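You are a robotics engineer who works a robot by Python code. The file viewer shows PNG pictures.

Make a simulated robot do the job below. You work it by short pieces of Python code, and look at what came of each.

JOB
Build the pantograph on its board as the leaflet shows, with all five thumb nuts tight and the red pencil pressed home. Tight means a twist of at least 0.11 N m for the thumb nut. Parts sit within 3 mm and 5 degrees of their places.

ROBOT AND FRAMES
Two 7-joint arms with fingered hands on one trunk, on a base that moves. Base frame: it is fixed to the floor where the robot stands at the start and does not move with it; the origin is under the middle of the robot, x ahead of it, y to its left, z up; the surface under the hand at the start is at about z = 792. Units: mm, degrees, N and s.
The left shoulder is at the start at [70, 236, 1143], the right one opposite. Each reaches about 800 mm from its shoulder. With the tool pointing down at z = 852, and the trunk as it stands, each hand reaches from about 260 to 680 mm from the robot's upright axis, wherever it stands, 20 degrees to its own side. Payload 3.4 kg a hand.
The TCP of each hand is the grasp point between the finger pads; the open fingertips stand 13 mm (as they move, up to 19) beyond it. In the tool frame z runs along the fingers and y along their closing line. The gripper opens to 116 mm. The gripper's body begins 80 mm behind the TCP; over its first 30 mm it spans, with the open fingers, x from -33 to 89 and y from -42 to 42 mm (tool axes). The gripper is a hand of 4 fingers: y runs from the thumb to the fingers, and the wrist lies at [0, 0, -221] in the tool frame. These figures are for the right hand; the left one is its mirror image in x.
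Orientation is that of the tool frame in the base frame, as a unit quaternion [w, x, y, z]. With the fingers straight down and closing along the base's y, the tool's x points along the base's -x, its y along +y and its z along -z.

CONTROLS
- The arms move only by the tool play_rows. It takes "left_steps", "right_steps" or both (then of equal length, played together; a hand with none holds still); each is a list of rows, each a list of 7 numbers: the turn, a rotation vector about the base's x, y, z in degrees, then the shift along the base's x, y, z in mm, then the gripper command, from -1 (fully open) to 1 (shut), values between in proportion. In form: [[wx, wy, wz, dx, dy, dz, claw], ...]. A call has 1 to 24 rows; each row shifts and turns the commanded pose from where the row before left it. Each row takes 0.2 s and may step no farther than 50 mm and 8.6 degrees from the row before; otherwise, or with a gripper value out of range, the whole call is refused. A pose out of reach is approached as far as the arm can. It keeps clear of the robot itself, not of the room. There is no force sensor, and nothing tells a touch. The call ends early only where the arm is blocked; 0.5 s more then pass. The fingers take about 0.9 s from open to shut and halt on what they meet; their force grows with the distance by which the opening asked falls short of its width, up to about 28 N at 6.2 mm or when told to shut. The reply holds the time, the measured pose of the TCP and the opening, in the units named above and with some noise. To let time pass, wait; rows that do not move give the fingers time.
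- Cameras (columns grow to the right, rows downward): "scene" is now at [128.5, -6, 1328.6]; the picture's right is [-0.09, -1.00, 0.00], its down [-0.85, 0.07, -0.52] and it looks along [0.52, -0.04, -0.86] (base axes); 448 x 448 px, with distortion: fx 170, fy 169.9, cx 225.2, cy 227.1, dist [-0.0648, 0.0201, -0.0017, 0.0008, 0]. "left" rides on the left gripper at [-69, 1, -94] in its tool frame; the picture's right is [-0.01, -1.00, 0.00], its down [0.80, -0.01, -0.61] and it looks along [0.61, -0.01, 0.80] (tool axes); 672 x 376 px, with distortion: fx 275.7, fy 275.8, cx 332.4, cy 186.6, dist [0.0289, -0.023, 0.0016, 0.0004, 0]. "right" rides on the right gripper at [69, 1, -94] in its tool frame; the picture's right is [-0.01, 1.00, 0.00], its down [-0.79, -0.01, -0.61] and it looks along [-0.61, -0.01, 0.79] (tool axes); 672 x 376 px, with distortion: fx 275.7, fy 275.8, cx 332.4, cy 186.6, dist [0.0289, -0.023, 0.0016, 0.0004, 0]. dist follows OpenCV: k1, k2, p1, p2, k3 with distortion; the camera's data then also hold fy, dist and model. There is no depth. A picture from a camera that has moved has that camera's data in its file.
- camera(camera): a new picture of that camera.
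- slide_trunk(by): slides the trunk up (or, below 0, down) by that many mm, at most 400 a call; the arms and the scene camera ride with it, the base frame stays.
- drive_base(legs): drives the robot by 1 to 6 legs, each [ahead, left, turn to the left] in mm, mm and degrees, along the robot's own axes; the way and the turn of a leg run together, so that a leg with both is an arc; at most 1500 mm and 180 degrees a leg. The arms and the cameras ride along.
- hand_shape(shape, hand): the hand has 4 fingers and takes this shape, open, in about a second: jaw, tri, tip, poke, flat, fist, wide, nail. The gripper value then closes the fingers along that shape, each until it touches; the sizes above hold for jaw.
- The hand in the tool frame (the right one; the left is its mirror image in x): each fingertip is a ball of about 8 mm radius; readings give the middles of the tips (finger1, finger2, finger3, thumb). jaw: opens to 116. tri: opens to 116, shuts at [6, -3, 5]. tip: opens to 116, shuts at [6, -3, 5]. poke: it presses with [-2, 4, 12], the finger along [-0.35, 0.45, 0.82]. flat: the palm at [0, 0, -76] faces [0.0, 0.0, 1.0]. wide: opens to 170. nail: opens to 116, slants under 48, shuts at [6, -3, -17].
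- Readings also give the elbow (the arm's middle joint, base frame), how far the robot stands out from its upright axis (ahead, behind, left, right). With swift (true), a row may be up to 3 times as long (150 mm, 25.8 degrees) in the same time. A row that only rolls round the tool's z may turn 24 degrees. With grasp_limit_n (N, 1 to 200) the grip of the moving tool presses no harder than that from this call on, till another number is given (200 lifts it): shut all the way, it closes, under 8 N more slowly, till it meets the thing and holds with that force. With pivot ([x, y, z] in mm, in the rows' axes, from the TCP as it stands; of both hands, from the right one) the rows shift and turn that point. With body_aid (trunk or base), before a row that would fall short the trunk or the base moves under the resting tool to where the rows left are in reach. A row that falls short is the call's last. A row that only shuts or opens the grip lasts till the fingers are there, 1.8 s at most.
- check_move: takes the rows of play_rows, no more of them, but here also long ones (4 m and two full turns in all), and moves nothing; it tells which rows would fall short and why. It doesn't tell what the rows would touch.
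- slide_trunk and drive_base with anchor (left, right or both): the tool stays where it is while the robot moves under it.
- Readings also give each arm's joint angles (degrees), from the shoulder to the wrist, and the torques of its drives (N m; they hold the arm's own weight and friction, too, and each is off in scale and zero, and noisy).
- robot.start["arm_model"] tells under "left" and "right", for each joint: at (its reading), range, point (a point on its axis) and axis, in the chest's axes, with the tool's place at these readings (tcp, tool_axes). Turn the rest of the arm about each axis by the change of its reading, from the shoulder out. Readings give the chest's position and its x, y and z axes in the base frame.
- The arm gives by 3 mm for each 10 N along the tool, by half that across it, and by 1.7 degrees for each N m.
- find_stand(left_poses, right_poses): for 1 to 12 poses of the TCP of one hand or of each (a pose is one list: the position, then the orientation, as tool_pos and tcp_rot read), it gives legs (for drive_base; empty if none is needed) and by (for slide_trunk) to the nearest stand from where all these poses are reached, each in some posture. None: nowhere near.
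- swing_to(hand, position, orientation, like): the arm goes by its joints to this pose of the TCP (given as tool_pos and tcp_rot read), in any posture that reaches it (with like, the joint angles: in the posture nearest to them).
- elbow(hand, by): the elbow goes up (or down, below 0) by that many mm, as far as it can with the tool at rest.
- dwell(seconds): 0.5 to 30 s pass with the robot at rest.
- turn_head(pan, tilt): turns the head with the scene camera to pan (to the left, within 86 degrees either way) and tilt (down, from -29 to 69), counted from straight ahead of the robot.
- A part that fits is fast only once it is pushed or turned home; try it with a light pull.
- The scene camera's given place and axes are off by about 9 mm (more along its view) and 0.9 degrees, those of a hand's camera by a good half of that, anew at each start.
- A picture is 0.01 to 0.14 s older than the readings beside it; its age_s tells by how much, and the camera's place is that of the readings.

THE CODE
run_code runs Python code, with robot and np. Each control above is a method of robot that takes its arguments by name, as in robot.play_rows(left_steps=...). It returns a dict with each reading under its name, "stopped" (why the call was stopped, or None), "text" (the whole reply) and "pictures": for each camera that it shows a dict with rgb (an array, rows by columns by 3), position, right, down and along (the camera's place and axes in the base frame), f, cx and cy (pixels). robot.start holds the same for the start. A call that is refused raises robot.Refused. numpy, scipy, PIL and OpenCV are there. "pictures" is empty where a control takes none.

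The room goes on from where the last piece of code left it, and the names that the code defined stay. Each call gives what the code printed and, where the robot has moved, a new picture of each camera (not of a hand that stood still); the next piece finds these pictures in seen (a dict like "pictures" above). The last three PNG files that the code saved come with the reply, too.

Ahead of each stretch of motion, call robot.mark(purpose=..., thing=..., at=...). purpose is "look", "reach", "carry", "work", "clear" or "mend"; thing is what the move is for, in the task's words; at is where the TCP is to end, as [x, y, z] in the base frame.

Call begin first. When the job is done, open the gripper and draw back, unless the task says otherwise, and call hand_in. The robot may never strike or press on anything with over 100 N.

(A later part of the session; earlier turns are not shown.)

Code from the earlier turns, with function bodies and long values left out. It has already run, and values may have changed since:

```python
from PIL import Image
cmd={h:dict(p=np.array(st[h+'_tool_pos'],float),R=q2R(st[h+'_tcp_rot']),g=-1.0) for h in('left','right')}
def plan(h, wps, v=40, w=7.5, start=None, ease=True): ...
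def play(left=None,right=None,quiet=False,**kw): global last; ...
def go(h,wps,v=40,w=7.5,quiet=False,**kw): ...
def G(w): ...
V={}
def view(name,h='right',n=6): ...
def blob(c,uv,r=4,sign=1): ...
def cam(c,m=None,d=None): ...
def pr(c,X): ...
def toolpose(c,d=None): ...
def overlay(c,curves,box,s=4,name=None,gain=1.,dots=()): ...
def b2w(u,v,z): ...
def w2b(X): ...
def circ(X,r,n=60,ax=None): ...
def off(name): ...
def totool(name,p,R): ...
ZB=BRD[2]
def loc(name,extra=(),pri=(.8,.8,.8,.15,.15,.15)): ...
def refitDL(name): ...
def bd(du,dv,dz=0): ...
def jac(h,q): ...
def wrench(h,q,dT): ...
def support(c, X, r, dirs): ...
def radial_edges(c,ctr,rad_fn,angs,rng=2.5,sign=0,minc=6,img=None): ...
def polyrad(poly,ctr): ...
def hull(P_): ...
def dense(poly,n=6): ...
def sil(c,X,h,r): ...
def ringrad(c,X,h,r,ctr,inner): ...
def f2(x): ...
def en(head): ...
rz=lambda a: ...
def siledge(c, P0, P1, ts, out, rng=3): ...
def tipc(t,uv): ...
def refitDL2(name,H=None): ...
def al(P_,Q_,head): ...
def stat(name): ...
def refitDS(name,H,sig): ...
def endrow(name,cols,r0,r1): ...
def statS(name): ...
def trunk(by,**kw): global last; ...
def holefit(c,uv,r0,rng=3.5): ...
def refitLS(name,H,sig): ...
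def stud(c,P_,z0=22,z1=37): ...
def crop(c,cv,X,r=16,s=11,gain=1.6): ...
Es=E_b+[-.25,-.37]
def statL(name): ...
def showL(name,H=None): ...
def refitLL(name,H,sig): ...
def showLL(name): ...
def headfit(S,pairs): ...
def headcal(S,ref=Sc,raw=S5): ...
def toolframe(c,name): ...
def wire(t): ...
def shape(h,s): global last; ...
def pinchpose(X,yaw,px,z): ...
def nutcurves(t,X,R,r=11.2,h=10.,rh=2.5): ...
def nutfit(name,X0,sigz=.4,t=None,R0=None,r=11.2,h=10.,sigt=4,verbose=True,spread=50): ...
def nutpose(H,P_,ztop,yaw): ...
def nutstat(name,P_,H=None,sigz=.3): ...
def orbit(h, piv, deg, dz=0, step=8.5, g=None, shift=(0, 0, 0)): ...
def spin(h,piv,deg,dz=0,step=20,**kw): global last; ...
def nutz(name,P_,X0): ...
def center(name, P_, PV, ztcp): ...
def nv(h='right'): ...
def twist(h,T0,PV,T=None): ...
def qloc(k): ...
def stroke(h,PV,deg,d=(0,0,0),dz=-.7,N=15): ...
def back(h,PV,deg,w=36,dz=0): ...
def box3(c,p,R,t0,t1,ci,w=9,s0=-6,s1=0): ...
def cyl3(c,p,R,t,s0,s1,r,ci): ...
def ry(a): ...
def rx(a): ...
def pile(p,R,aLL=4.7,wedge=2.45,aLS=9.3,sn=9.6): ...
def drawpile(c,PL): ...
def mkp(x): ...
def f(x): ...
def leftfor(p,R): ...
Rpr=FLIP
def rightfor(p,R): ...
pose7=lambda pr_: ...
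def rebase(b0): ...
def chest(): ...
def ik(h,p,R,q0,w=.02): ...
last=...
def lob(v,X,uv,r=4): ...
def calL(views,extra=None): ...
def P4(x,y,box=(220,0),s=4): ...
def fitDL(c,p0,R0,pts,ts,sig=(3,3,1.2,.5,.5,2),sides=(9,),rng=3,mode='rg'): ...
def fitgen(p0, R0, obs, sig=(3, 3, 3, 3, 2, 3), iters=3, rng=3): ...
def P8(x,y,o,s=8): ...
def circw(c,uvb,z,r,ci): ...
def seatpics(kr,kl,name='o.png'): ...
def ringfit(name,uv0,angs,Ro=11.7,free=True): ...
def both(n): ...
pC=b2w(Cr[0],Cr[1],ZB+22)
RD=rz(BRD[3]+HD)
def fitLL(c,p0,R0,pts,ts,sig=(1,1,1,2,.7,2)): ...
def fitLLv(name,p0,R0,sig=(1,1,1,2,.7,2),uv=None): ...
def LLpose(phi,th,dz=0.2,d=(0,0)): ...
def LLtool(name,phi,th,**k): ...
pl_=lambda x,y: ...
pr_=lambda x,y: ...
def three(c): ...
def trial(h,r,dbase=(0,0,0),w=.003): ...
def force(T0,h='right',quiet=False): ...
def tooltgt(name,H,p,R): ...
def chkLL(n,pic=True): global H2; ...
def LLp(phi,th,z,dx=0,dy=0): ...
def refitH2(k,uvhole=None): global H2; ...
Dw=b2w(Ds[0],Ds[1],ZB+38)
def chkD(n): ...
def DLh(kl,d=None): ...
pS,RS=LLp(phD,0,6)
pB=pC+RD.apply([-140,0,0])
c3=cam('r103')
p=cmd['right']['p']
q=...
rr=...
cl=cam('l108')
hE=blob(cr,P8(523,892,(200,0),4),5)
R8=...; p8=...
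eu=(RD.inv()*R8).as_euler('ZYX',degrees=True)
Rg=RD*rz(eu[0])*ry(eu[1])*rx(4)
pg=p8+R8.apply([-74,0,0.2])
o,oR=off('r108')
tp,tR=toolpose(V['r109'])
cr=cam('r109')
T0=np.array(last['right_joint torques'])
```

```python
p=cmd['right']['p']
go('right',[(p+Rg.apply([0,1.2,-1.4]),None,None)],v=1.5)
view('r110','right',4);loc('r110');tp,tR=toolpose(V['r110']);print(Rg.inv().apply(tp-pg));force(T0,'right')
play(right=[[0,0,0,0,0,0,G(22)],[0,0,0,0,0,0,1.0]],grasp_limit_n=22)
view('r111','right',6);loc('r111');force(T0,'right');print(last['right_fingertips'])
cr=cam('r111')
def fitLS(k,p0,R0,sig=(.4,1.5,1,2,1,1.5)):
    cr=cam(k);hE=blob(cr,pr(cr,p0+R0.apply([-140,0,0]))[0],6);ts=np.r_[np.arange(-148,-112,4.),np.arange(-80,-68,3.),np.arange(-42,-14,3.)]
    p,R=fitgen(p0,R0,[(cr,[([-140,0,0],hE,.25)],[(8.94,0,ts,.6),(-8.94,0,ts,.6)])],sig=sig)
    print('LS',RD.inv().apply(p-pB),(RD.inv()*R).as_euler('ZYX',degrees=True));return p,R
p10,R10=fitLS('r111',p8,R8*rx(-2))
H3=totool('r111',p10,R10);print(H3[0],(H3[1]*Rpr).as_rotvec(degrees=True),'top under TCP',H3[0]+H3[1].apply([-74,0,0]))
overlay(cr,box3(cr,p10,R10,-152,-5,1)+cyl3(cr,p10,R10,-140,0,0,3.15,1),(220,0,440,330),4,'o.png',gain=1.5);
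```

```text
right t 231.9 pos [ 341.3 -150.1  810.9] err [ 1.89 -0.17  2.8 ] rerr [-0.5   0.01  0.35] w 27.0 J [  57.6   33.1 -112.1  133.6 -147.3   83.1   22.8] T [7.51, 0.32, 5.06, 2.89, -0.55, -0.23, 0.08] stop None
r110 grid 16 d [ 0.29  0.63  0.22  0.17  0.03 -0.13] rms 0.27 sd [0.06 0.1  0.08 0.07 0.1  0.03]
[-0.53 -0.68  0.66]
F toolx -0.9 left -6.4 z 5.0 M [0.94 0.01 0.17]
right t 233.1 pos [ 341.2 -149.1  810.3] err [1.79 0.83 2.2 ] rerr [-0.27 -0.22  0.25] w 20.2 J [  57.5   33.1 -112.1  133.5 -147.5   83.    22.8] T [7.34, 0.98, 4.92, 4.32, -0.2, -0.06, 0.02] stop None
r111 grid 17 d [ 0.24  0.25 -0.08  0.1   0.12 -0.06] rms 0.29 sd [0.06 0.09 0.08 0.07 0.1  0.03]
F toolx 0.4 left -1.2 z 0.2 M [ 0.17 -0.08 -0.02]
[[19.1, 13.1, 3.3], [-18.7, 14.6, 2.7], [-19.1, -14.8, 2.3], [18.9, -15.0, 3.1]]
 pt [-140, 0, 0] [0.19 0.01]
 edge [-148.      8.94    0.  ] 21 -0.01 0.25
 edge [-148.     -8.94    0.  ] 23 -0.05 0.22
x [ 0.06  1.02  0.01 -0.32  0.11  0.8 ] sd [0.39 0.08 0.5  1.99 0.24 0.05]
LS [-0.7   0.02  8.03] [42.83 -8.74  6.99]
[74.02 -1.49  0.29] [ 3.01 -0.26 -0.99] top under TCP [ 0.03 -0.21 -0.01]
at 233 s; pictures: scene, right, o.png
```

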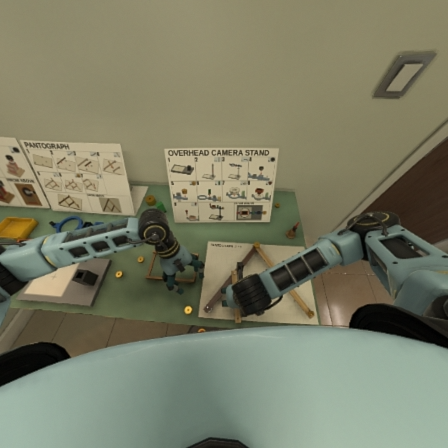

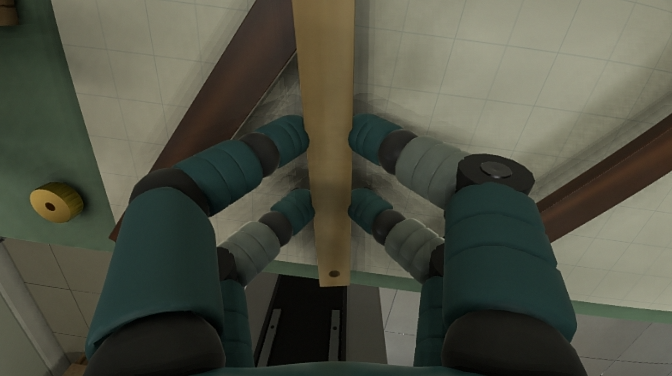

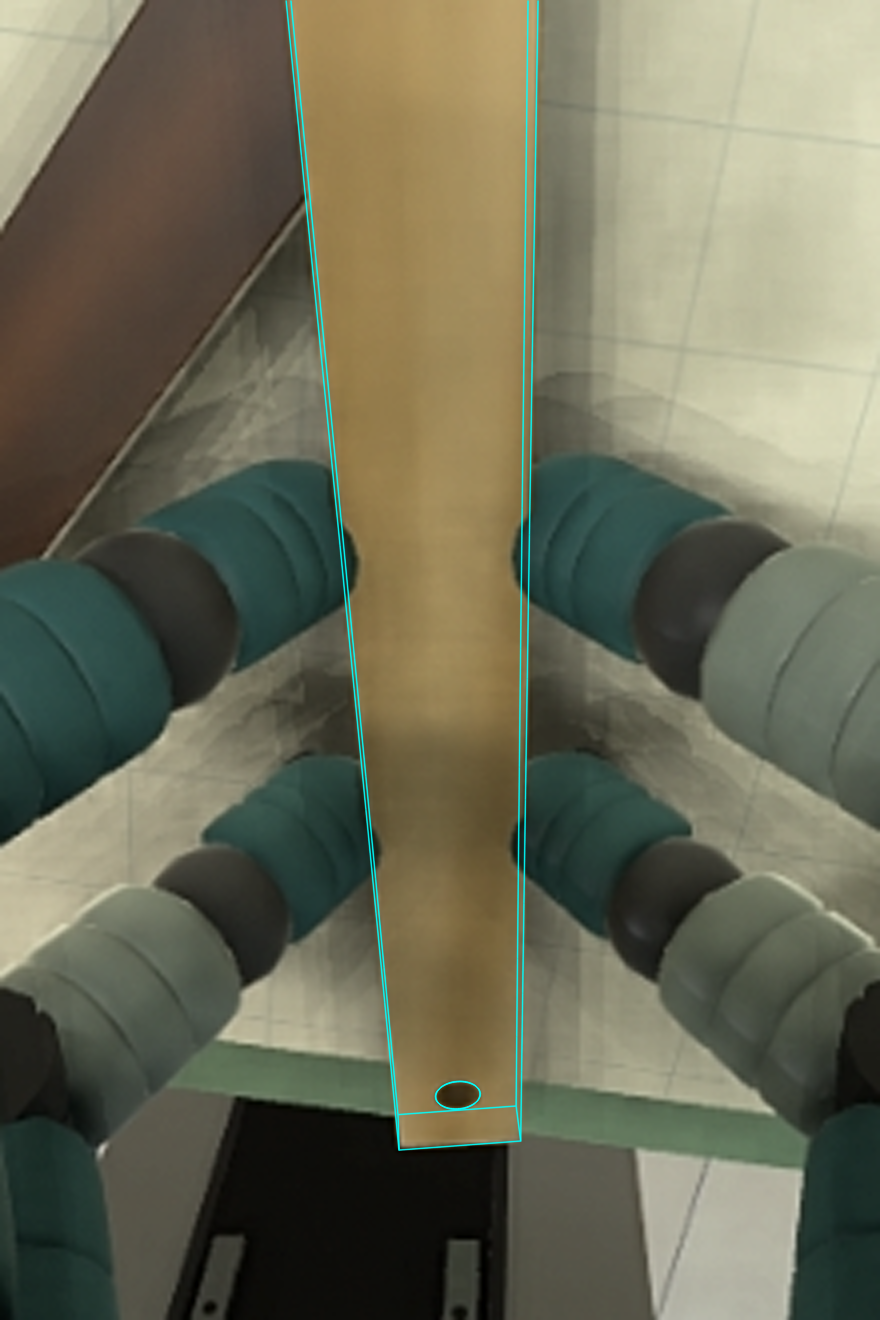

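```python
def LSp(phi,th,z,dx=0,dy=0,roll=0):
    return pB+RD.apply([dx,dy,z]),RD*rz(phi)*ry(th)*rx(roll)
Ew=b2w(Es[0],Es[1],ZB+38);dE=RD.inv().apply(Ew-pB);phE=np.degrees(np.arctan2(-dE[1],-dE[0]));print(dE,phE,np.hypot(*dE[:2]))
k='r111'
w=[tooltgt(k,H3,*LSp(*a)) for a in[(43,-5,8.5,-.5,0,4.5),(44,-1,9,-.3,0,2),(46,2.5,9.6,-.1,0,.5),(50,4.5,10.2,0,0,0)]]
go('right',w,v=4,w=2.5)
def chkLS(n):
    global H3
    k='r%d'%n;view(k,'right',6);loc(k);force(T0,'right');print(last['right_fingertips'])
    tp,tR=toolpose(V[k]);pw,Rw=tp+tR.apply(H3[0]),tR*H3[1]
    print('held model: B hole',RD.inv().apply(pw-pB),(RD.inv()*Rw).as_euler('ZYX',degrees=True))
    X=pw+Rw.apply([-140,0,-6]);print('hole bottom vs stud E tip (toward B, left, up)',(RD*rz(phE)).inv().apply(X-Ew))
    cr=cam(k)
    cv=box3(cr,pw,Rw,-152,-5,1)+cyl3(cr,pw,Rw,-140,0,0,3.15,1)+box3(cr,pC,RD,-292,-140,0)+[(pr(cr,circ(Ew,1.5)),2),(pr(cr,circ(Ew-[0,0,16],2.5)),2)]
    overlay(cr,cv,(140,0,480,330),4,'o.png',gain=1.5)
    kl='l%d'%n;view(kl,'left',4);DLh(kl);cl=cam(kl)
    overlay(cl,box3(cl,pC,RD,-292,-30,0)+box3(cl,pw,Rw,-152,12,1),(300,130,672,270),5,'l.png',gain=1.5);return k,pw,Rw
k,pw,Rw=chkLS(112)
```

```text
[ -47.58 -131.71   16.  ] 70.13635674986622 140.04301539147465
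right t 235.1 pos [ 341.  -158.   829.5] err [1.42 1.64 2.14] rerr [0.13 0.12 0.49] w 20.3 J [  62.    31.4 -105.1  128.8 -122.8   85.7    7.7] T [8.82, 0.97, 5.83, 3.64, 0.12, 0.12, 0.06] stop None
r112 grid 14 d [ 1.11  0.54  0.47 -0.06 -0.06 -0.07] rms 0.27 sd [0.1  0.12 0.1  0.06 0.12 0.03]
F toolx -4.0 left -2.8 z -2.7 M [ 0.79 -1.21  0.01]
[[19.1, 13.1, 3.3], [-18.7, 14.6, 2.7], [-19.1, -14.8, 2.3], [18.9, -15.0, 3.1]]
held model: B hole [-0.86  0.36 10.8 ] [50.25  4.56  0.31]
hole bottom vs stud E tip (toward B, left, up) [ 8.42 48.61 -0.05]
l112 grid 20 d [ 0.01  0.58  0.3   0.04 -0.   -0.06] rms 0.28 sd [0.25 0.24 0.3  0.11 0.11 0.07]
   [(-268, 0.9), (-260, 0.8), (-252, 0.8), (-244, 0.7), (-236, 0.8), (-125, 0.6), (-117, 0.7), (-109, 0.6), (-101, 0.5), (-93, 0.6), (-85, 0.5), (-77, 0.6), (-69, 0.5), (-61, 0.5)]
   [(-268, -0.1), (-260, -0.1), (-252, -0.2), (-244, -0.2), (-236, -0.2), (-125, 0.4), (-117, -0.3), (-109, -0.2), (-101, -0.3), (-93, -0.3), (-85, -0.3), (-77, -0.2), (-69, -0.4), (-61, -0.3)]
at 235 s; pictures: scene, right, o.png, l.png
```

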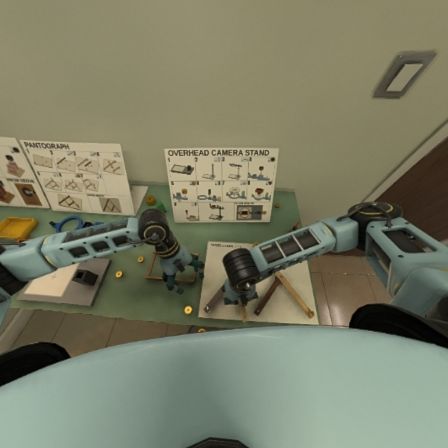

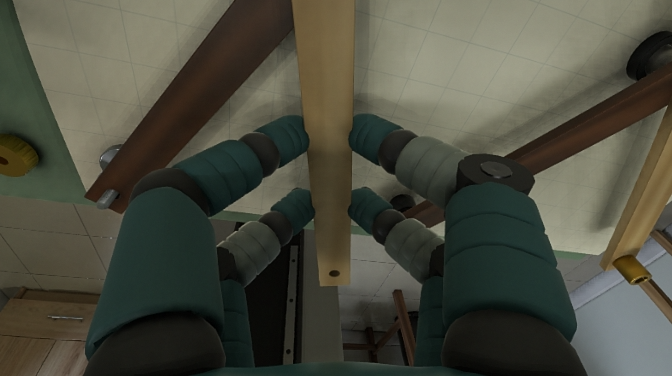

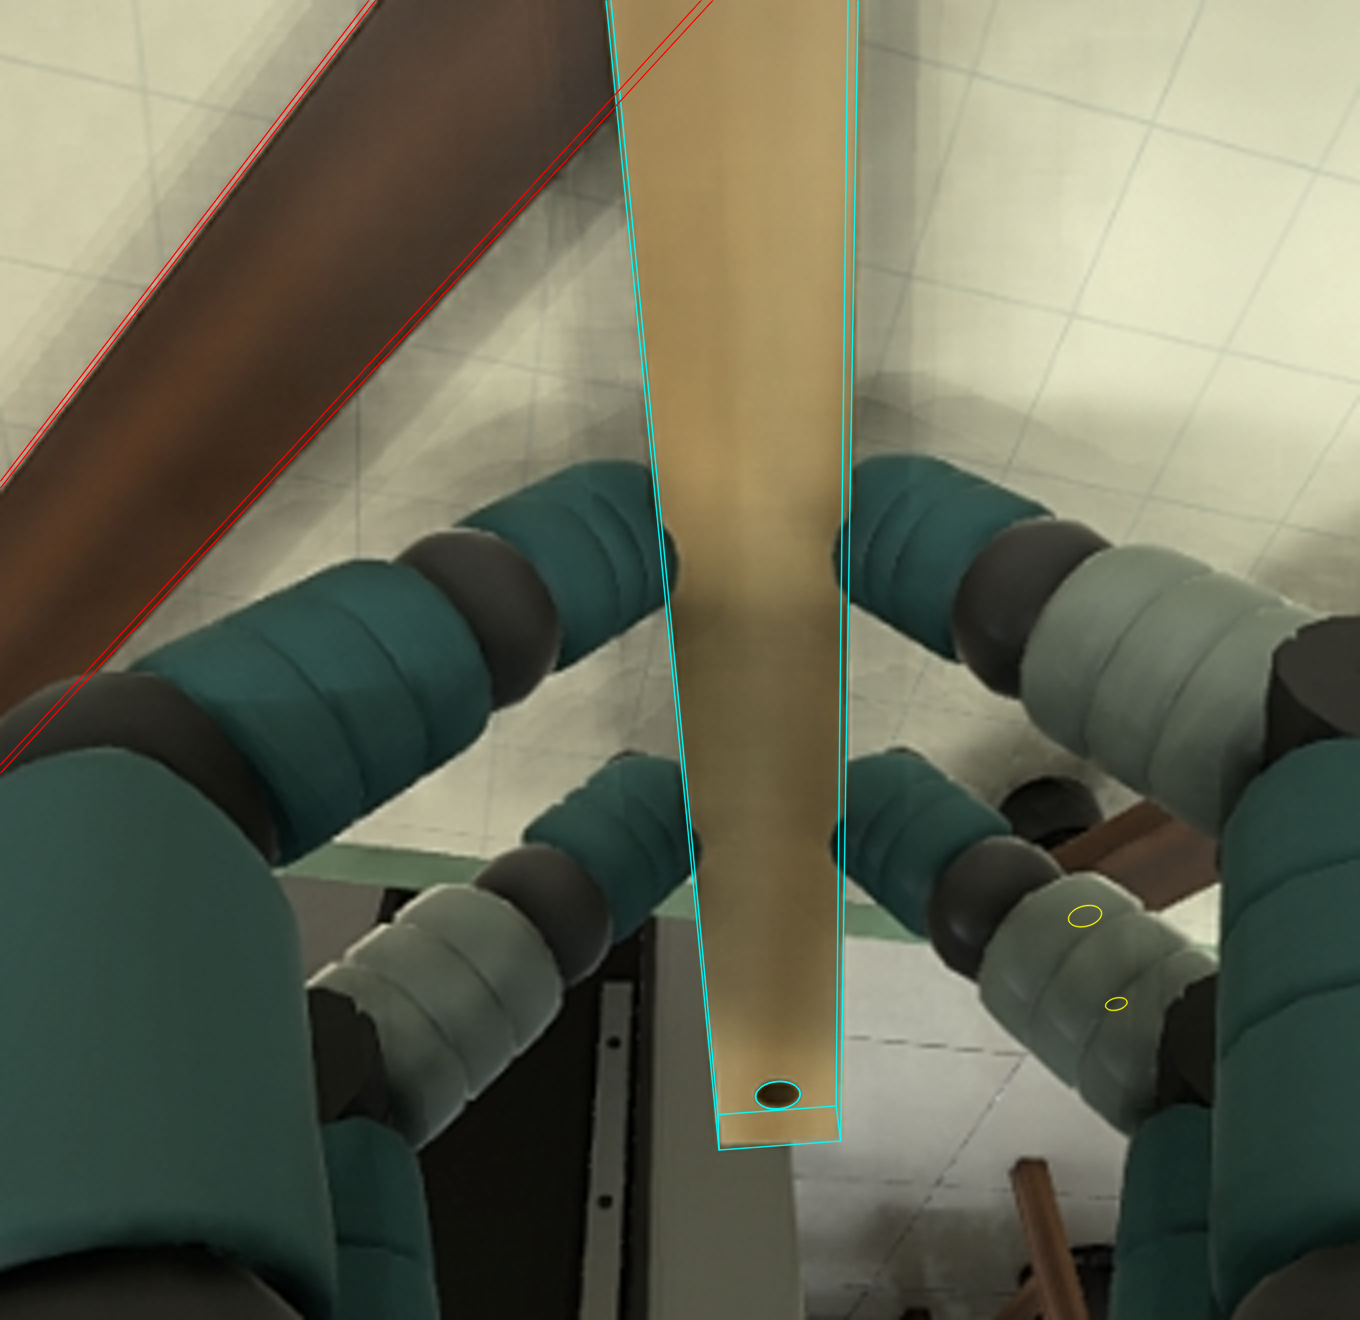

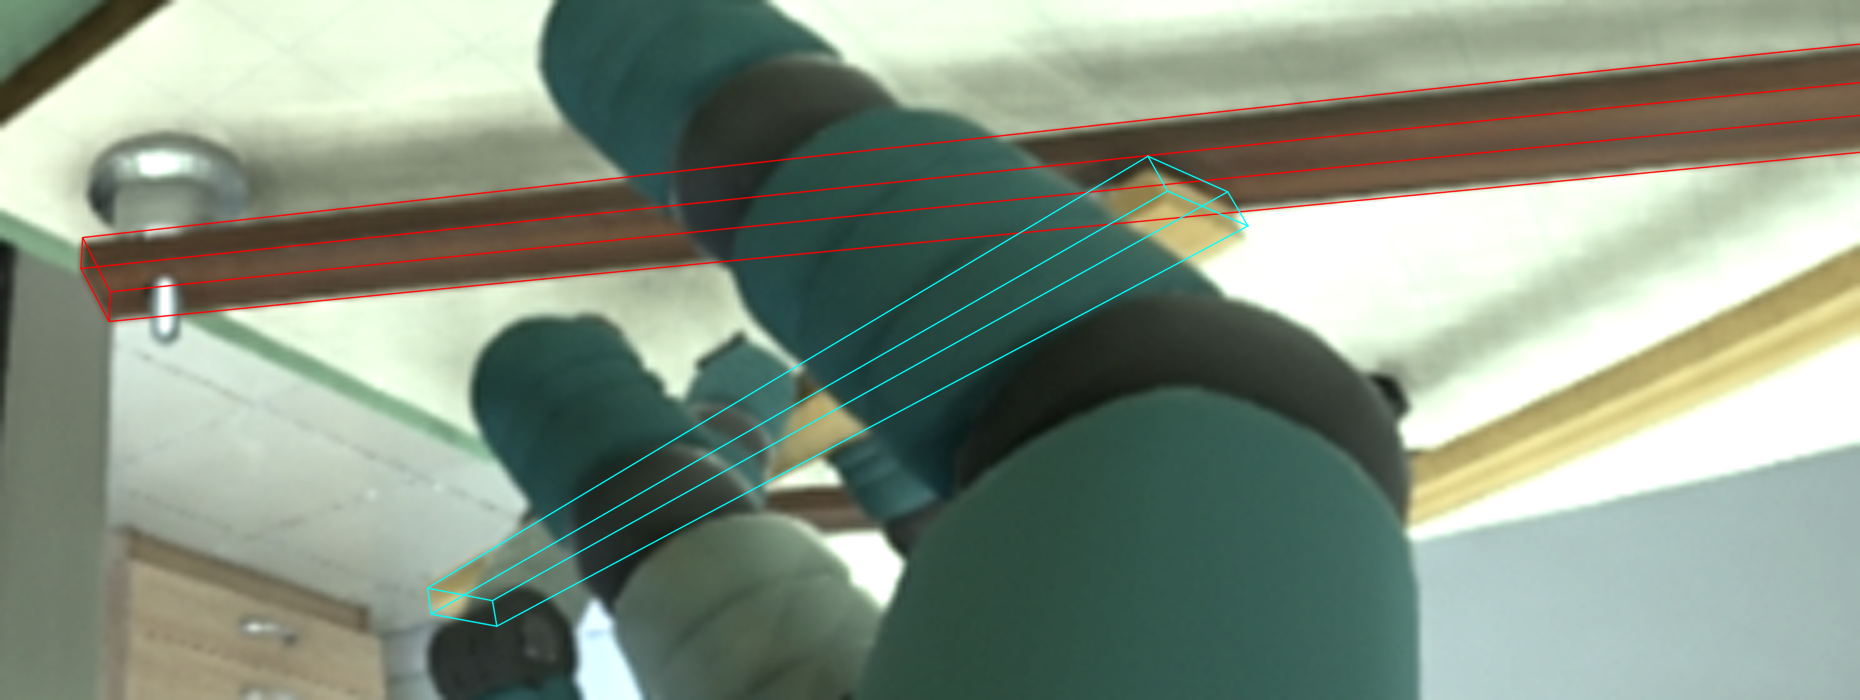

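```python
cr=cam('r112');cl=cam('l112')
hE=blob(cr,pr(cr,pw+Rw.apply([-140,0,0]))[0],6);ts=np.r_[np.arange(-148,-112,4.),np.arange(-80,-68,3.),np.arange(-42,-14,3.)]
p11,R11=fitgen(pw,Rw,[(cr,[([-140,0,0],hE,.25)],[(8.94,0,ts,.6),(-8.94,0,ts,.6)]),(cl,[([12,8.94,-6],P8(1148,169,(300,130),5),.8),([12,-8.94,0],P8(1246,236,(300,130),5),.8),([-152,8.94,0],P8(431,613,(300,130),5),1)],[])],sig=(.7,1,2,2,1,1))
print('LS',RD.inv().apply(p11-pB),(RD.inv()*R11).as_euler('ZYX',degrees=True));H3=totool('r112',p11,R11)
w=[tooltgt(k,H3,*LSp(*a)) for a in[(55,4.8,11.6,-.3,0),(60,5.0,11.6,-.2,0),(64,5.0,11.6,-.1,.1)]]
go('right',w,v=4,w=2.5)
k,pw,Rw=chkLS(113)
```

```text
pt [-140, 0, 0] [0.25 0.03]
 pt [12, 8.94, -6] [ 0.13 -0.48]
 pt [12, -8.94, 0] [ 0.31 -0.04]
 pt [-152, 8.94, 0] [-0.37 -0.31]
 edge [-148.      8.94    0.  ] 23 -0.01 0.34
 edge [-148.     -8.94    0.  ] 23 -0.04 0.48
x [-0.51 -0.15  1.27  0.31 -0.76  0.  ] sd [0.32 0.09 0.39 1.71 0.2  0.05]
LS [-1.12 -0.11 12.07] [50.24  3.8   0.62]
right t 237.1 pos [ 346.9 -178.   831. ] err [ 2.51 -0.7   2.58] rerr [ 0.08 -0.12  0.43] w 20.2 J [  66.2   33.1 -108.3  129.6 -121.    84.5   -6.1] T [9.19, -0.2, 5.66, 3.07, 0.12, 0.11, 0.1] stop None
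r113 grid 16 d [ 0.95  1.74  0.01 -0.04 -0.13 -0.03] rms 0.29 sd [0.12 0.1  0.1  0.05 0.13 0.03]
F toolx -6.9 left -6.6 z -1.0 M [ 1.96 -1.38  0.03]
[[19.1, 13.1, 3.3], [-18.7, 14.6, 2.7], [-19.1, -14.8, 2.3], [18.9, -15.0, 3.1]]
held model: B hole [ 0.81  0.45 11.77] [63.98  4.76 -0.19]
hole bottom vs stud E tip (toward B, left, up) [ 1.53 14.39  1.41]
l113 grid 21 d [ 0.02  0.48  0.19  0.02  0.   -0.07] rms 0.28 sd [0.24 0.23 0.28 0.1  0.11 0.07]
   [(-268, 0.3), (-260, 0.1), (-252, 0.1), (-244, 0.2), (-236, 0.3), (-125, 0.4), (-117, 0.4), (-109, 0.3), (-101, 0.4), (-93, 0.5), (-85, 0.3), (-77, 0.4), (-69, 0.4), (-61, 0.4)]
   [(-268, -0.7), (-260, -0.8), (-252, -0.8), (-244, -0.7), (-236, -0.6), (-125, -1.1), (-117, -0.5), (-109, -0.4), (-101, -0.5), (-93, -0.5), (-85, -0.4), (-77, -0.4), (-69, -0.6), (-61, -0.4)]
at 237 s; pictures: scene, right, o.png, l.png
```

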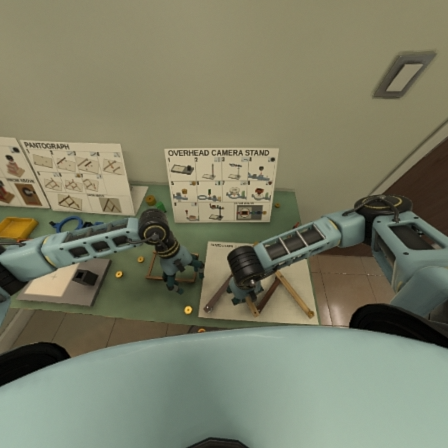

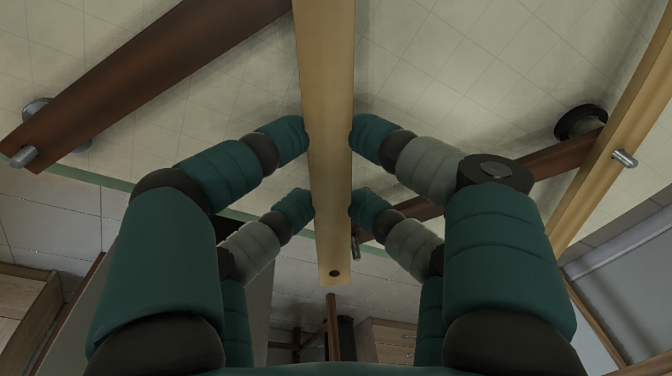

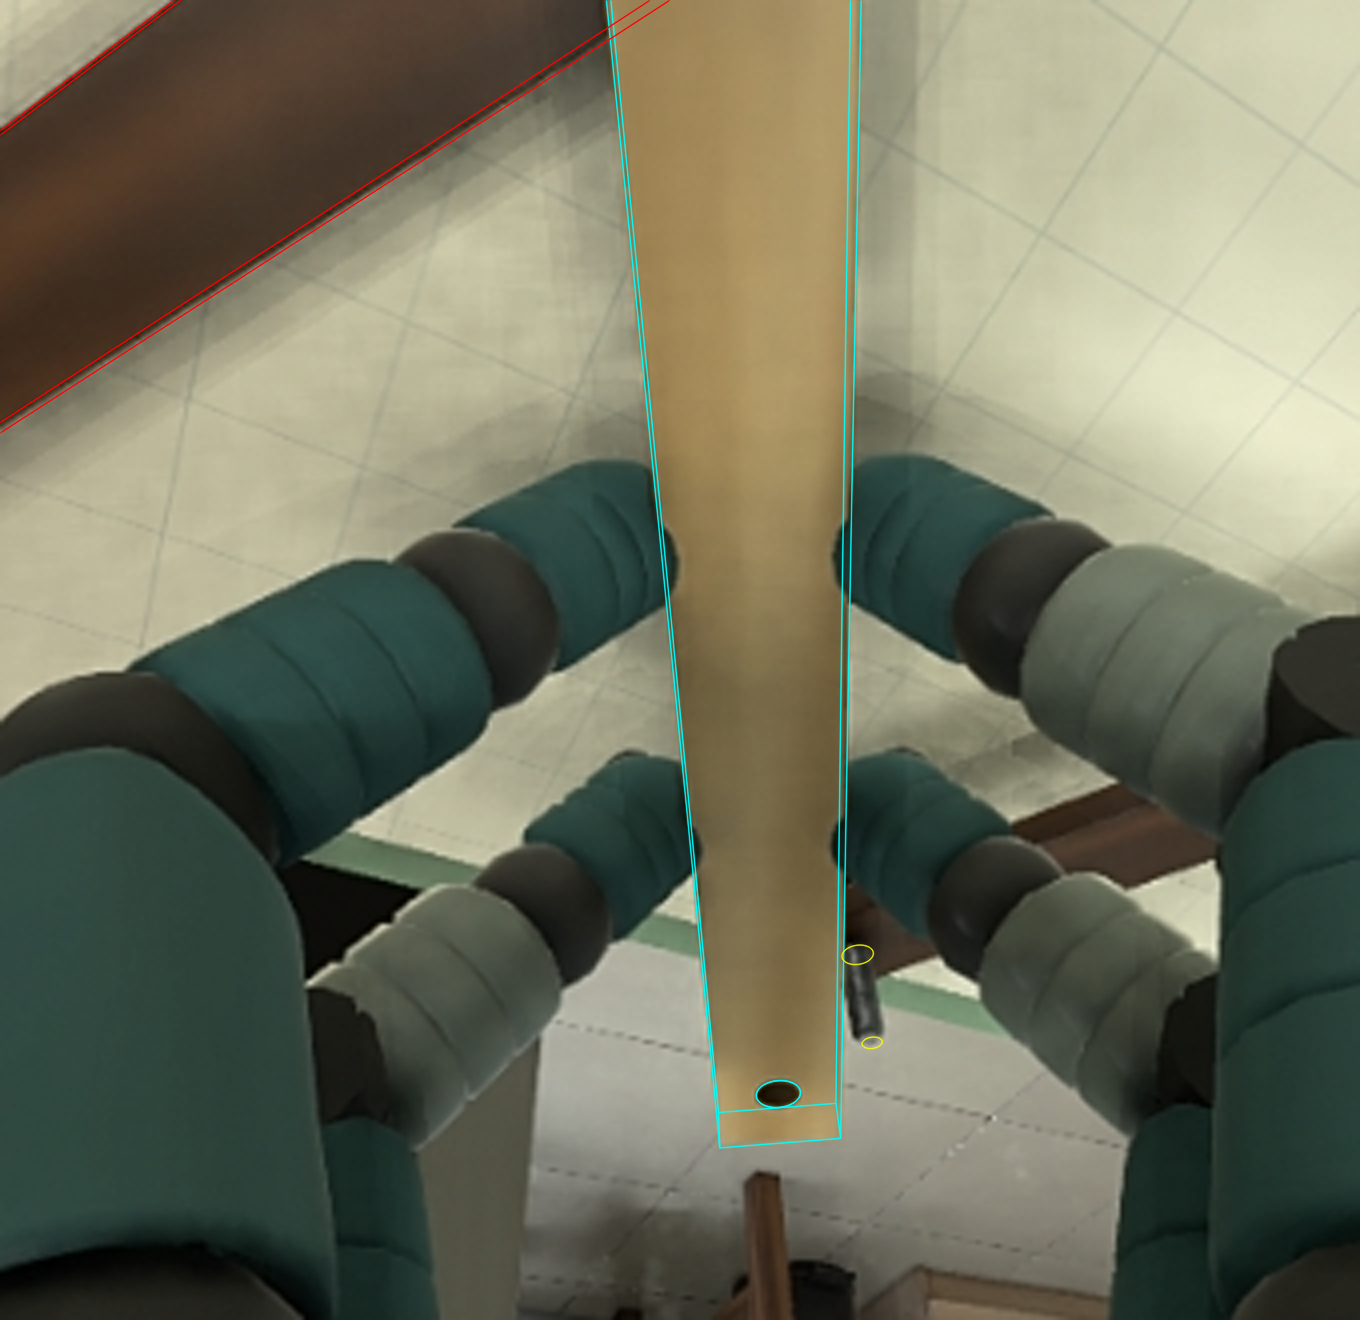

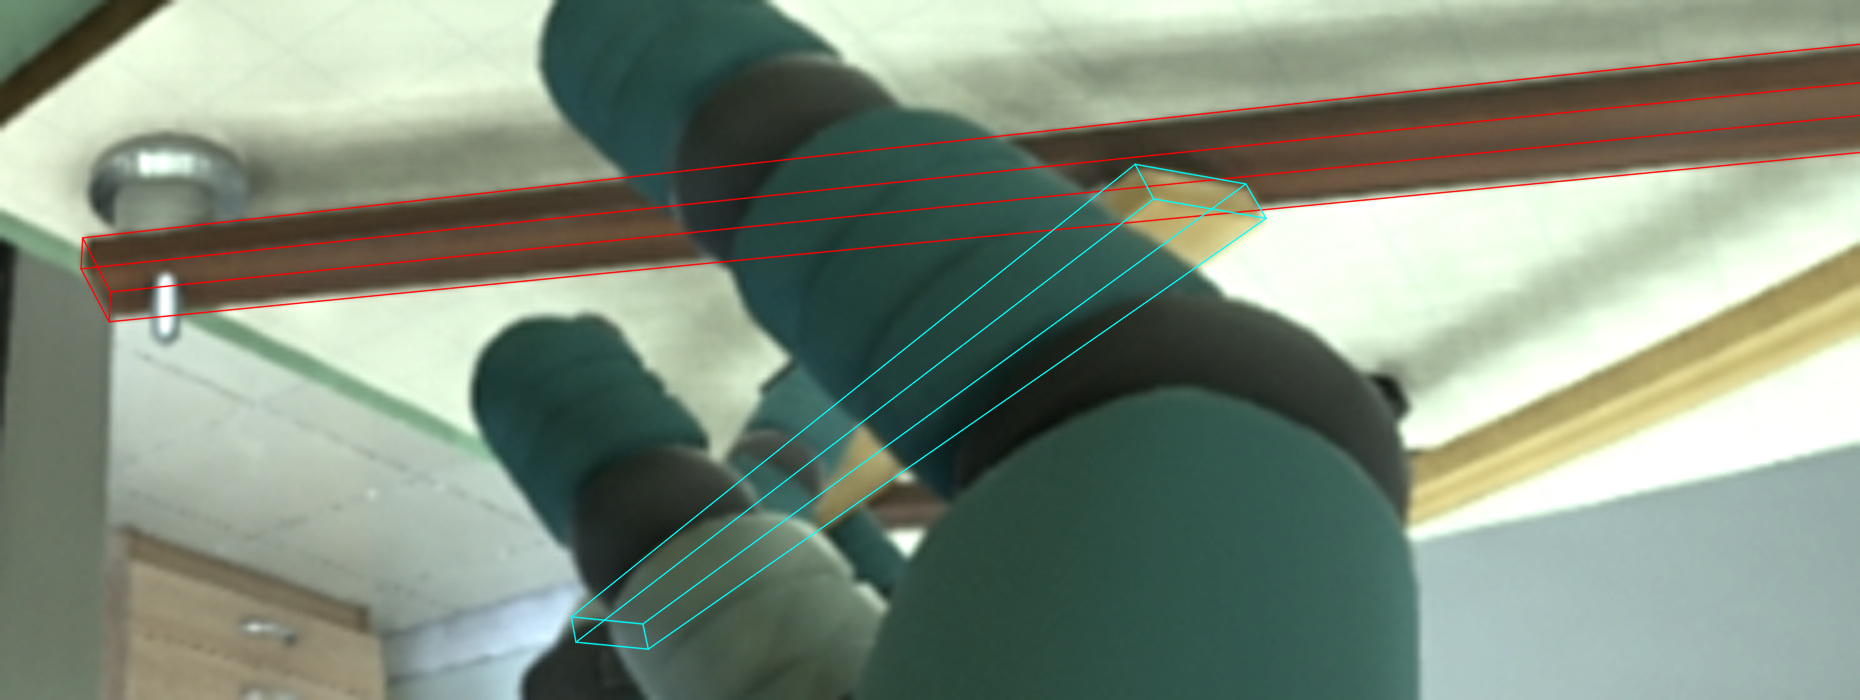

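```python
w=[tooltgt(k,H3,*LSp(*a)) for a in[(67,5.0,11.6,.2,.2),(70.14,5.0,11.6,0,.1)]]
go('right',w,v=3,w=1.6)
k,pw,Rw=chkLS(114)
cr=cam(k)
a=crop(cr,[(pr(cr,circ(Ew,1.5)),2)]+cyl3(cr,pw,Rw,-140,-6,0,3.15,1),Ew+[0,0,4],r=22,s=14);b=crop(cr,[],Ew+[0,0,4],r=22,s=14,gain=2.5)
Image.fromarray(np.hstack([a,b])).save('o.png')
```

```text
right t 238.3 pos [ 348.2 -182.7  831. ] err [1.59 1.54 2.44] rerr [-0.11  0.17  0.57] w 19.9 J [  67.5   34.  -109.4  130.1 -120.6   83.9  -12.6] T [8.87, 1.38, 5.29, 3.48, 0.13, 0.15, 0.07] stop None
r114 grid 19 d [ 0.43  0.26 -0.49 -0.02 -0.1  -0.12] rms 0.26 sd [0.12 0.08 0.12 0.05 0.12 0.03]
F toolx -3.9 left 0.2 z -1.8 M [ 0.43 -1.19  0.09]
[[19.1, 13.1, 3.3], [-18.7, 14.6, 2.7], [-19.1, -14.8, 2.3], [18.9, -15.0, 3.1]]
held model: B hole [-0.64 -0.54 11.02] [70.09  5.34  0.04]
hole bottom vs stud E tip (toward B, left, up) [-0.63  0.55  2.09]
l114 grid 21 d [-0.01  0.53  0.16  0.02 -0.02 -0.06] rms 0.28 sd [0.24 0.23 0.28 0.1  0.11 0.07]
   [(-268, 0.8), (-260, 0.8), (-252, 0.8), (-244, 0.8), (-236, 0.8), (-125, 0.8), (-117, 0.9), (-109, 0.7), (-101, 0.7), (-93, 0.8), (-85, 0.8), (-77, 0.8), (-69, 0.8), (-61, 0.7)]
   [(-268, -0.1), (-260, -0.2), (-252, -0.3), (-244, -0.3), (-236, -0.2), (-117, -0.2), (-109, -0.1), (-101, -0.1), (-93, -0.3), (-85, -0.2), (-77, -0.1), (-69, -0.2), (-61, -0.2)]
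at 238 s; pictures: scene, right, l.png, o.png
```

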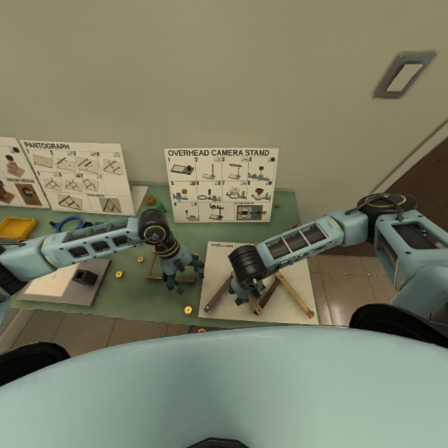

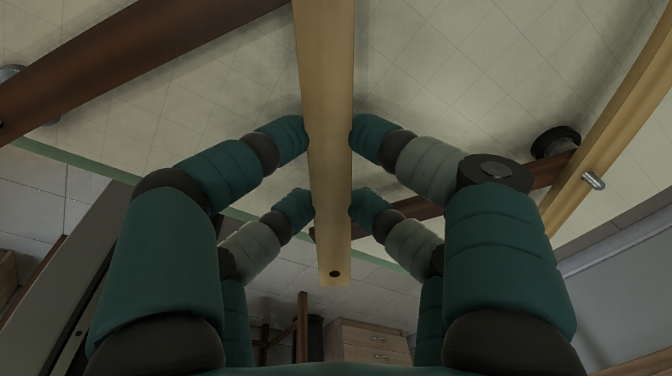

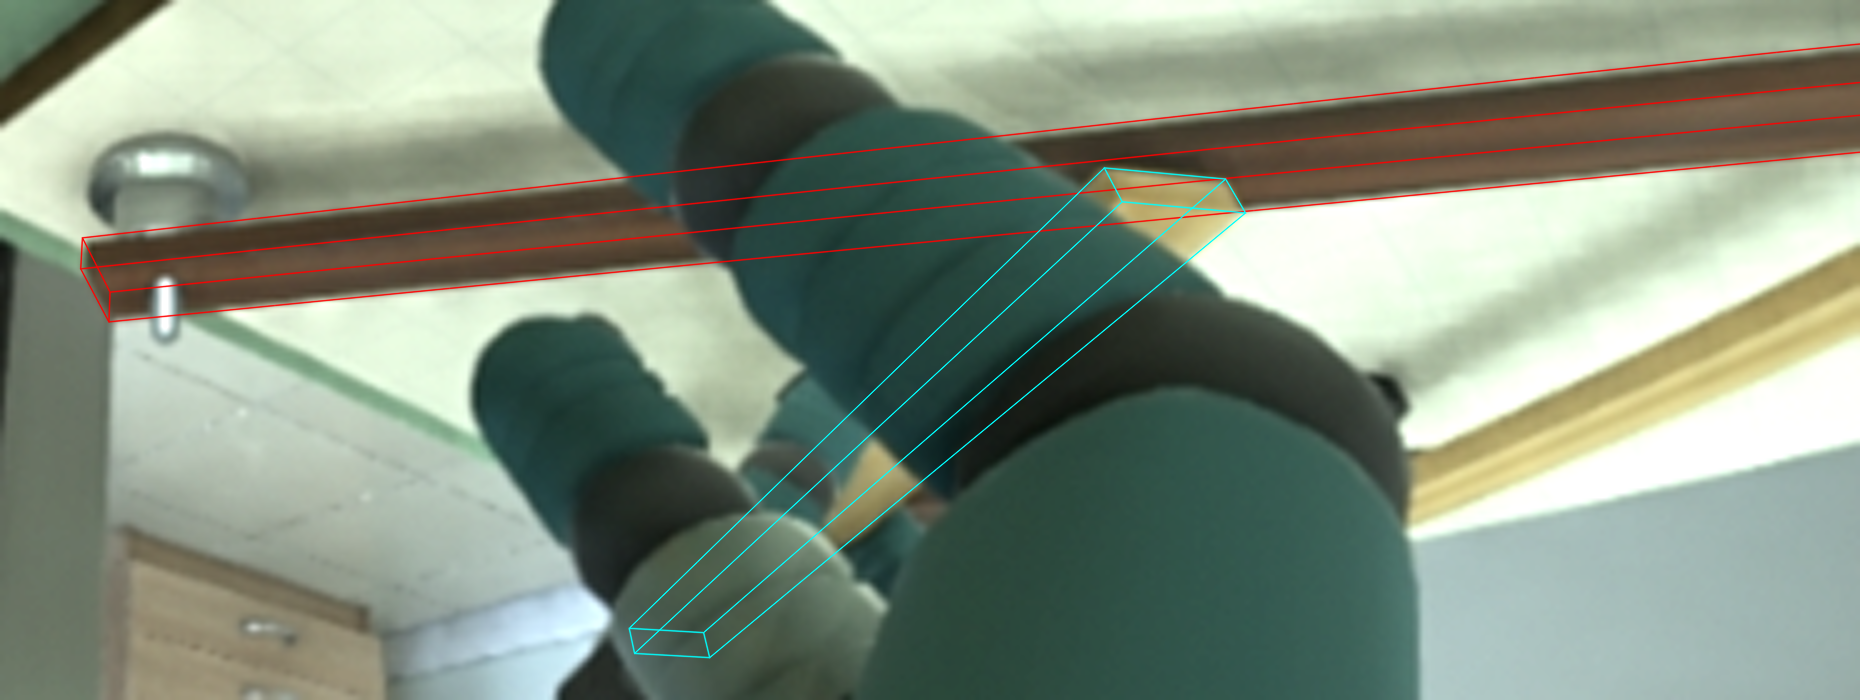

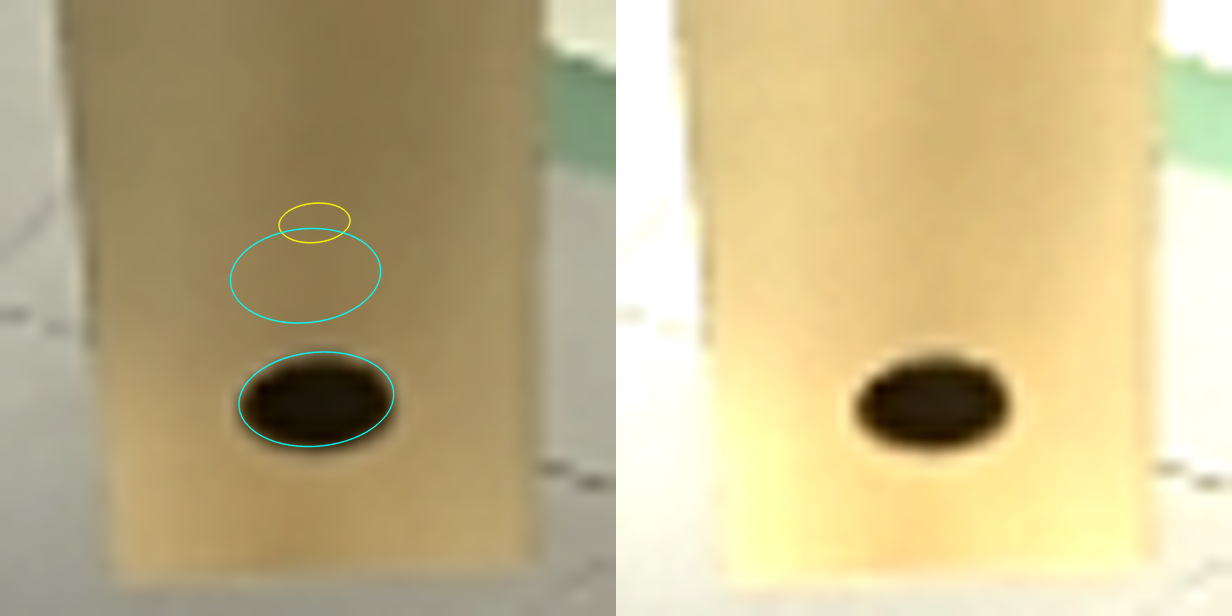

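```python
T0=np.array(last['right_joint torques'])
w=[tooltgt(k,H3,*LSp(*a)) for a in[(70.14,4.7,10.8,-.1,0),(70.14,2.2,9.2,-.2,-.1)]]
go('right',w,v=1.6,w=1.0)
k,pw,Rw=chkLS(115)
cr=cam(k)
a=crop(cr,[(pr(cr,circ(Ew,1.5)),2)]+cyl3(cr,pw,Rw,-140,-6,0,3.15,1),Ew+[0,0,0],r=22,s=14);b=crop(cr,[],Ew+[0,0,0],r=22,s=14,gain=1.5)
Image.fromarray(np.hstack([a,b])).save('o.png')
```

```text
right t 239.6 pos [ 349.2 -182.6  825.5] err [2.17 1.8  2.78] rerr [0.04 0.05 0.36] w 19.9 J [  66.8   34.6 -111.1  131.5 -125.8   83.   -10.6] T [8.11, 1.49, 5.23, 3.69, -0.05, 0.0, 0.08] stop None
r115 grid 18 d [-0.04  0.31 -0.36 -0.14 -0.11  0.06] rms 0.27 sd [0.11 0.09 0.12 0.05 0.13 0.03]
F toolx 1.5 left 0.1 z 1.2 M [-0.32  0.43 -0.02]
[[19.1, 13.1, 3.3], [-18.7, 14.6, 2.7], [-19.1, -14.8, 2.3], [18.9, -15.0, 3.1]]
held model: B hole [-0.62  0.08  9.78] [70.2   2.08 -0.15]
hole bottom vs stud E tip (toward B, left, up) [-0.22  0.43 -7.14]
l115 grid 20 d [ 0.04  0.55  0.26  0.03  0.01 -0.07] rms 0.28 sd [0.25 0.24 0.3  0.11 0.11 0.07]
   [(-268, 0.2), (-260, 0.1), (-252, 0.1), (-244, 0.2), (-236, 0.3), (-125, 0.4), (-117, 0.5), (-109, 0.4), (-101, 0.4), (-93, 0.5), (-85, 0.4), (-77, 0.5), (-69, 0.5), (-61, 0.5)]
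   [(-268, -0.7), (-260, -0.8), (-252, -0.8), (-244, -0.7), (-236, -0.6), (-125, 4.4), (-117, -0.4), (-109, -0.4), (-101, -0.5), (-93, -0.4), (-85, -0.4), (-77, -0.3), (-69, -0.5), (-61, -0.3)]
at 240 s; pictures: scene, right, l.png, o.png
```

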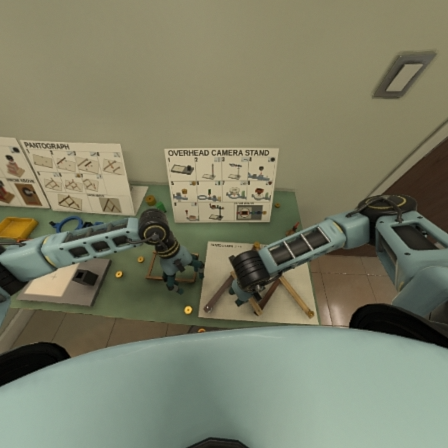

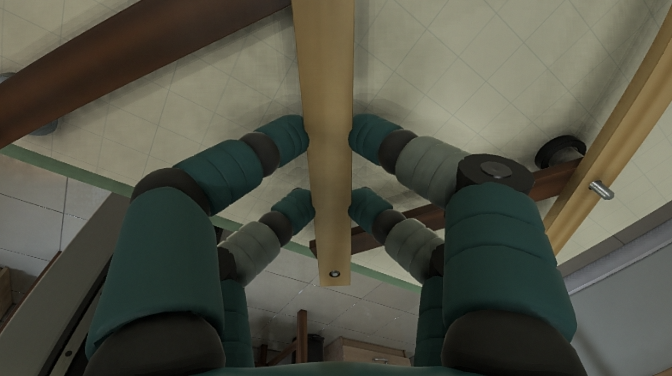

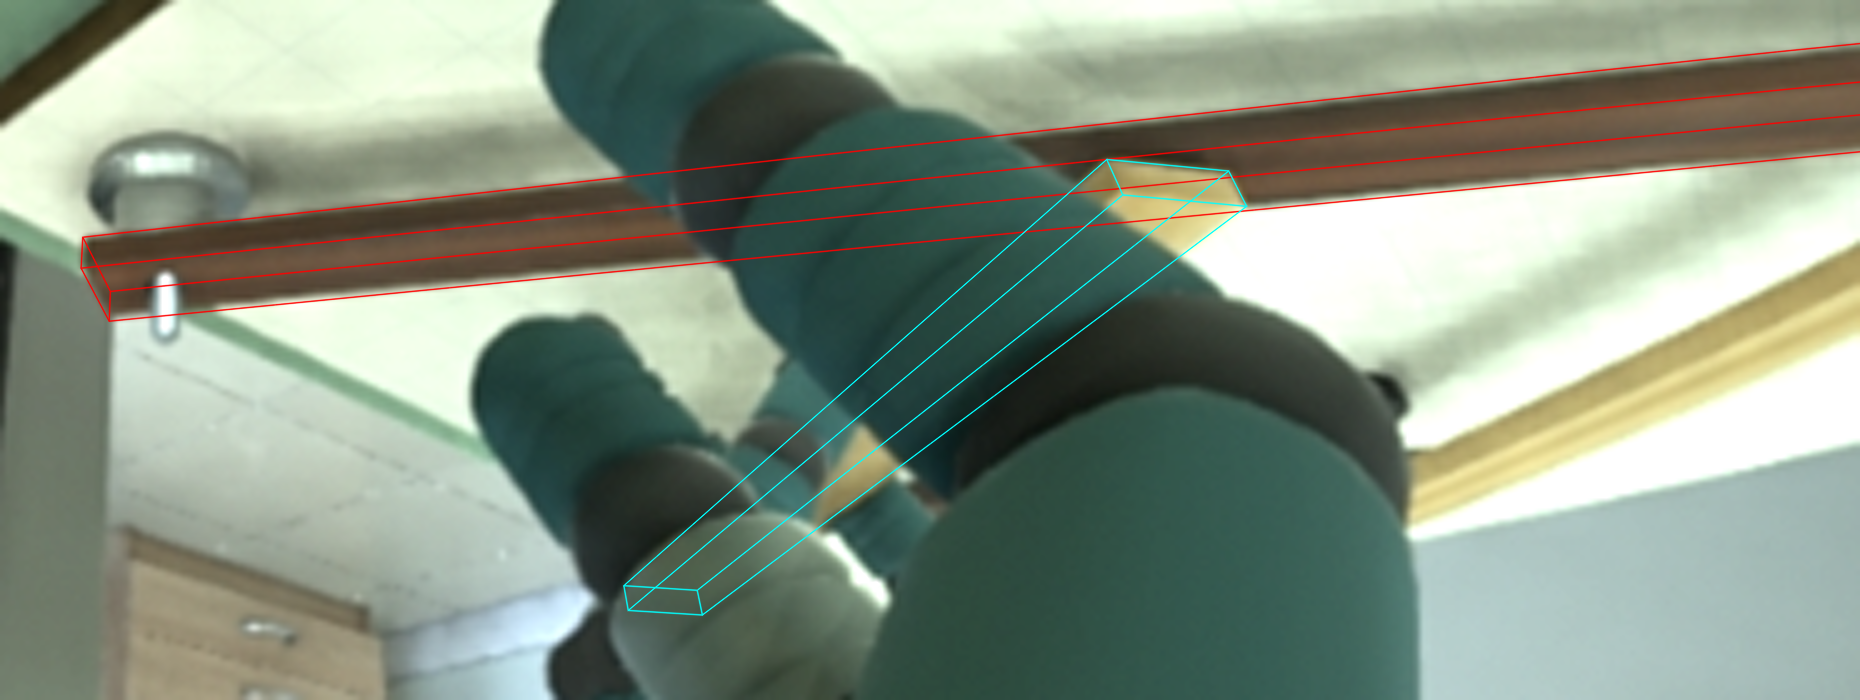

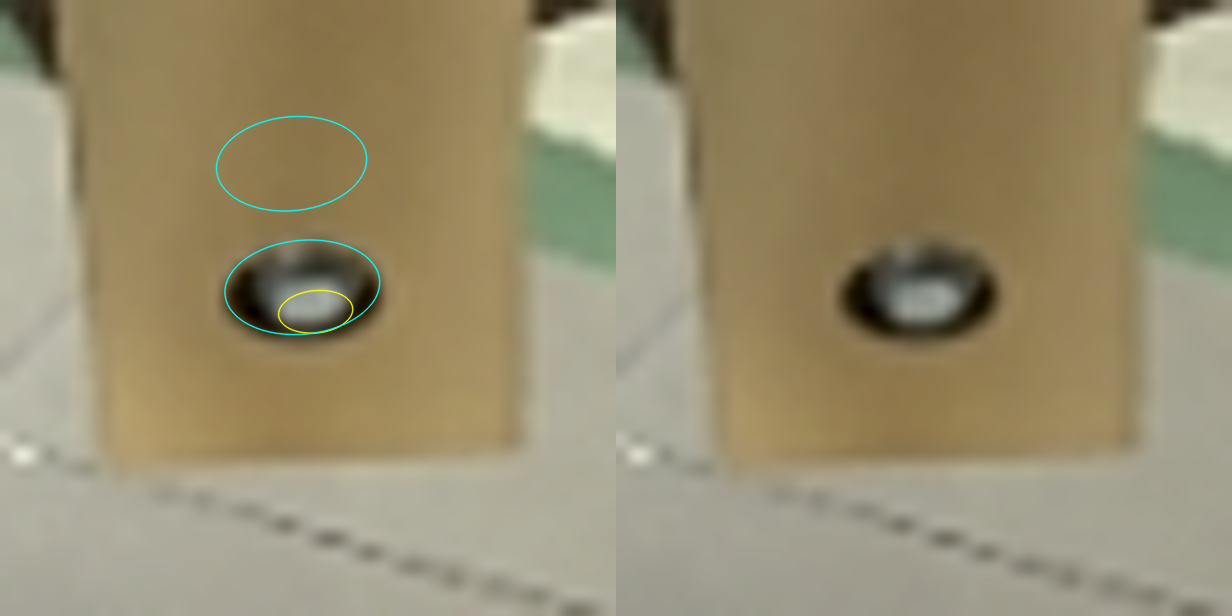

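```python
w=[tooltgt(k,H3,*LSp(*a)) for a in[(70.2,0.1,6.3,-.3,0)]]
go('right',w,v=1.6,w=1.0);force(T0,'right')
play(right=[[0,0,0,0,0,0,G(12)],[0,0,0,0,0,0,G(18)],[0,0,0,0,0,0,G(24)],[0,0,0,0,0,0,G(30)]])
view('r116','right',6);loc('r116');view('l116','left',4);DLh('l116')
cr=cam('r116');cl=cam('l116');pS2,RS2=LSp(phE,0,6)
cv=box3(cr,pS2,RS2,-152,-5,1)+cyl3(cr,pS2,RS2,-140,0,0,3.15,1)+[(pr(cr,circ(Ew,1.5)),2),(pr(cr,circ(Dw,1.5)),2)]
overlay(cr,cv,(220,0,672,330),3,'o.png',gain=1.5)
overlay(cl,box3(cl,pC,RD,-292,-30,0)+box3(cl,pS2,RS2,-152,12,1)+box3(cl,pS,RS,-292,-30,4),(300,130,672,270),5,'l.png',gain=1.5);
```

```text
right t 240.9 pos [ 348.3 -184.1  819. ] err [1.13 0.6  2.3 ] rerr [-0.22  0.05  0.43] w 19.9 J [  66.1   35.2 -112.4  132.1 -129.5   82.1   -9.5] T [7.94, 0.45, 5.31, 3.06, -0.15, 0.17, 0.11] stop None
F toolx -1.0 left -4.9 z 3.4 M [1.05 0.53 0.03]
right t 242.9 pos [ 348.3 -184.2  819. ] err [1.13 0.5  2.3 ] rerr [-0.22  0.05  0.43] w 29.4 J [  66.1   35.2 -112.4  132.1 -129.5   82.1   -9.5] T [8.12, 0.8, 5.42, 3.19, -0.03, 0.1, 0.07] stop None
r116 grid 12 d [ 0.29  0.73  0.16 -0.02 -0.14  0.02] rms 0.33 sd [0.11 0.11 0.12 0.06 0.15 0.04]
l116 grid 20 d [ 0.    0.55  0.25  0.03  0.01 -0.07] rms 0.28 sd [0.25 0.24 0.3  0.11 0.11 0.07]
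   [(-268, 0.7), (-260, 0.7), (-252, 0.6), (-244, 0.5), (-236, 0.7), (-125, 0.6), (-117, 0.7), (-109, 0.6), (-101, 0.6), (-93, 0.7), (-85, 0.6), (-77, 0.6), (-69, 0.7), (-61, 0.6)]
   [(-268, -0.3), (-260, -0.4), (-252, -0.4), (-244, -0.4), (-236, -0.3), (-125, 0.3), (-117, -0.3), (-109, -0.2), (-101, -0.3), (-93, -0.3), (-85, -0.3), (-77, -0.1), (-69, -0.3), (-61, -0.2)]
at 243 s; pictures: scene, right, o.png, l.png
```

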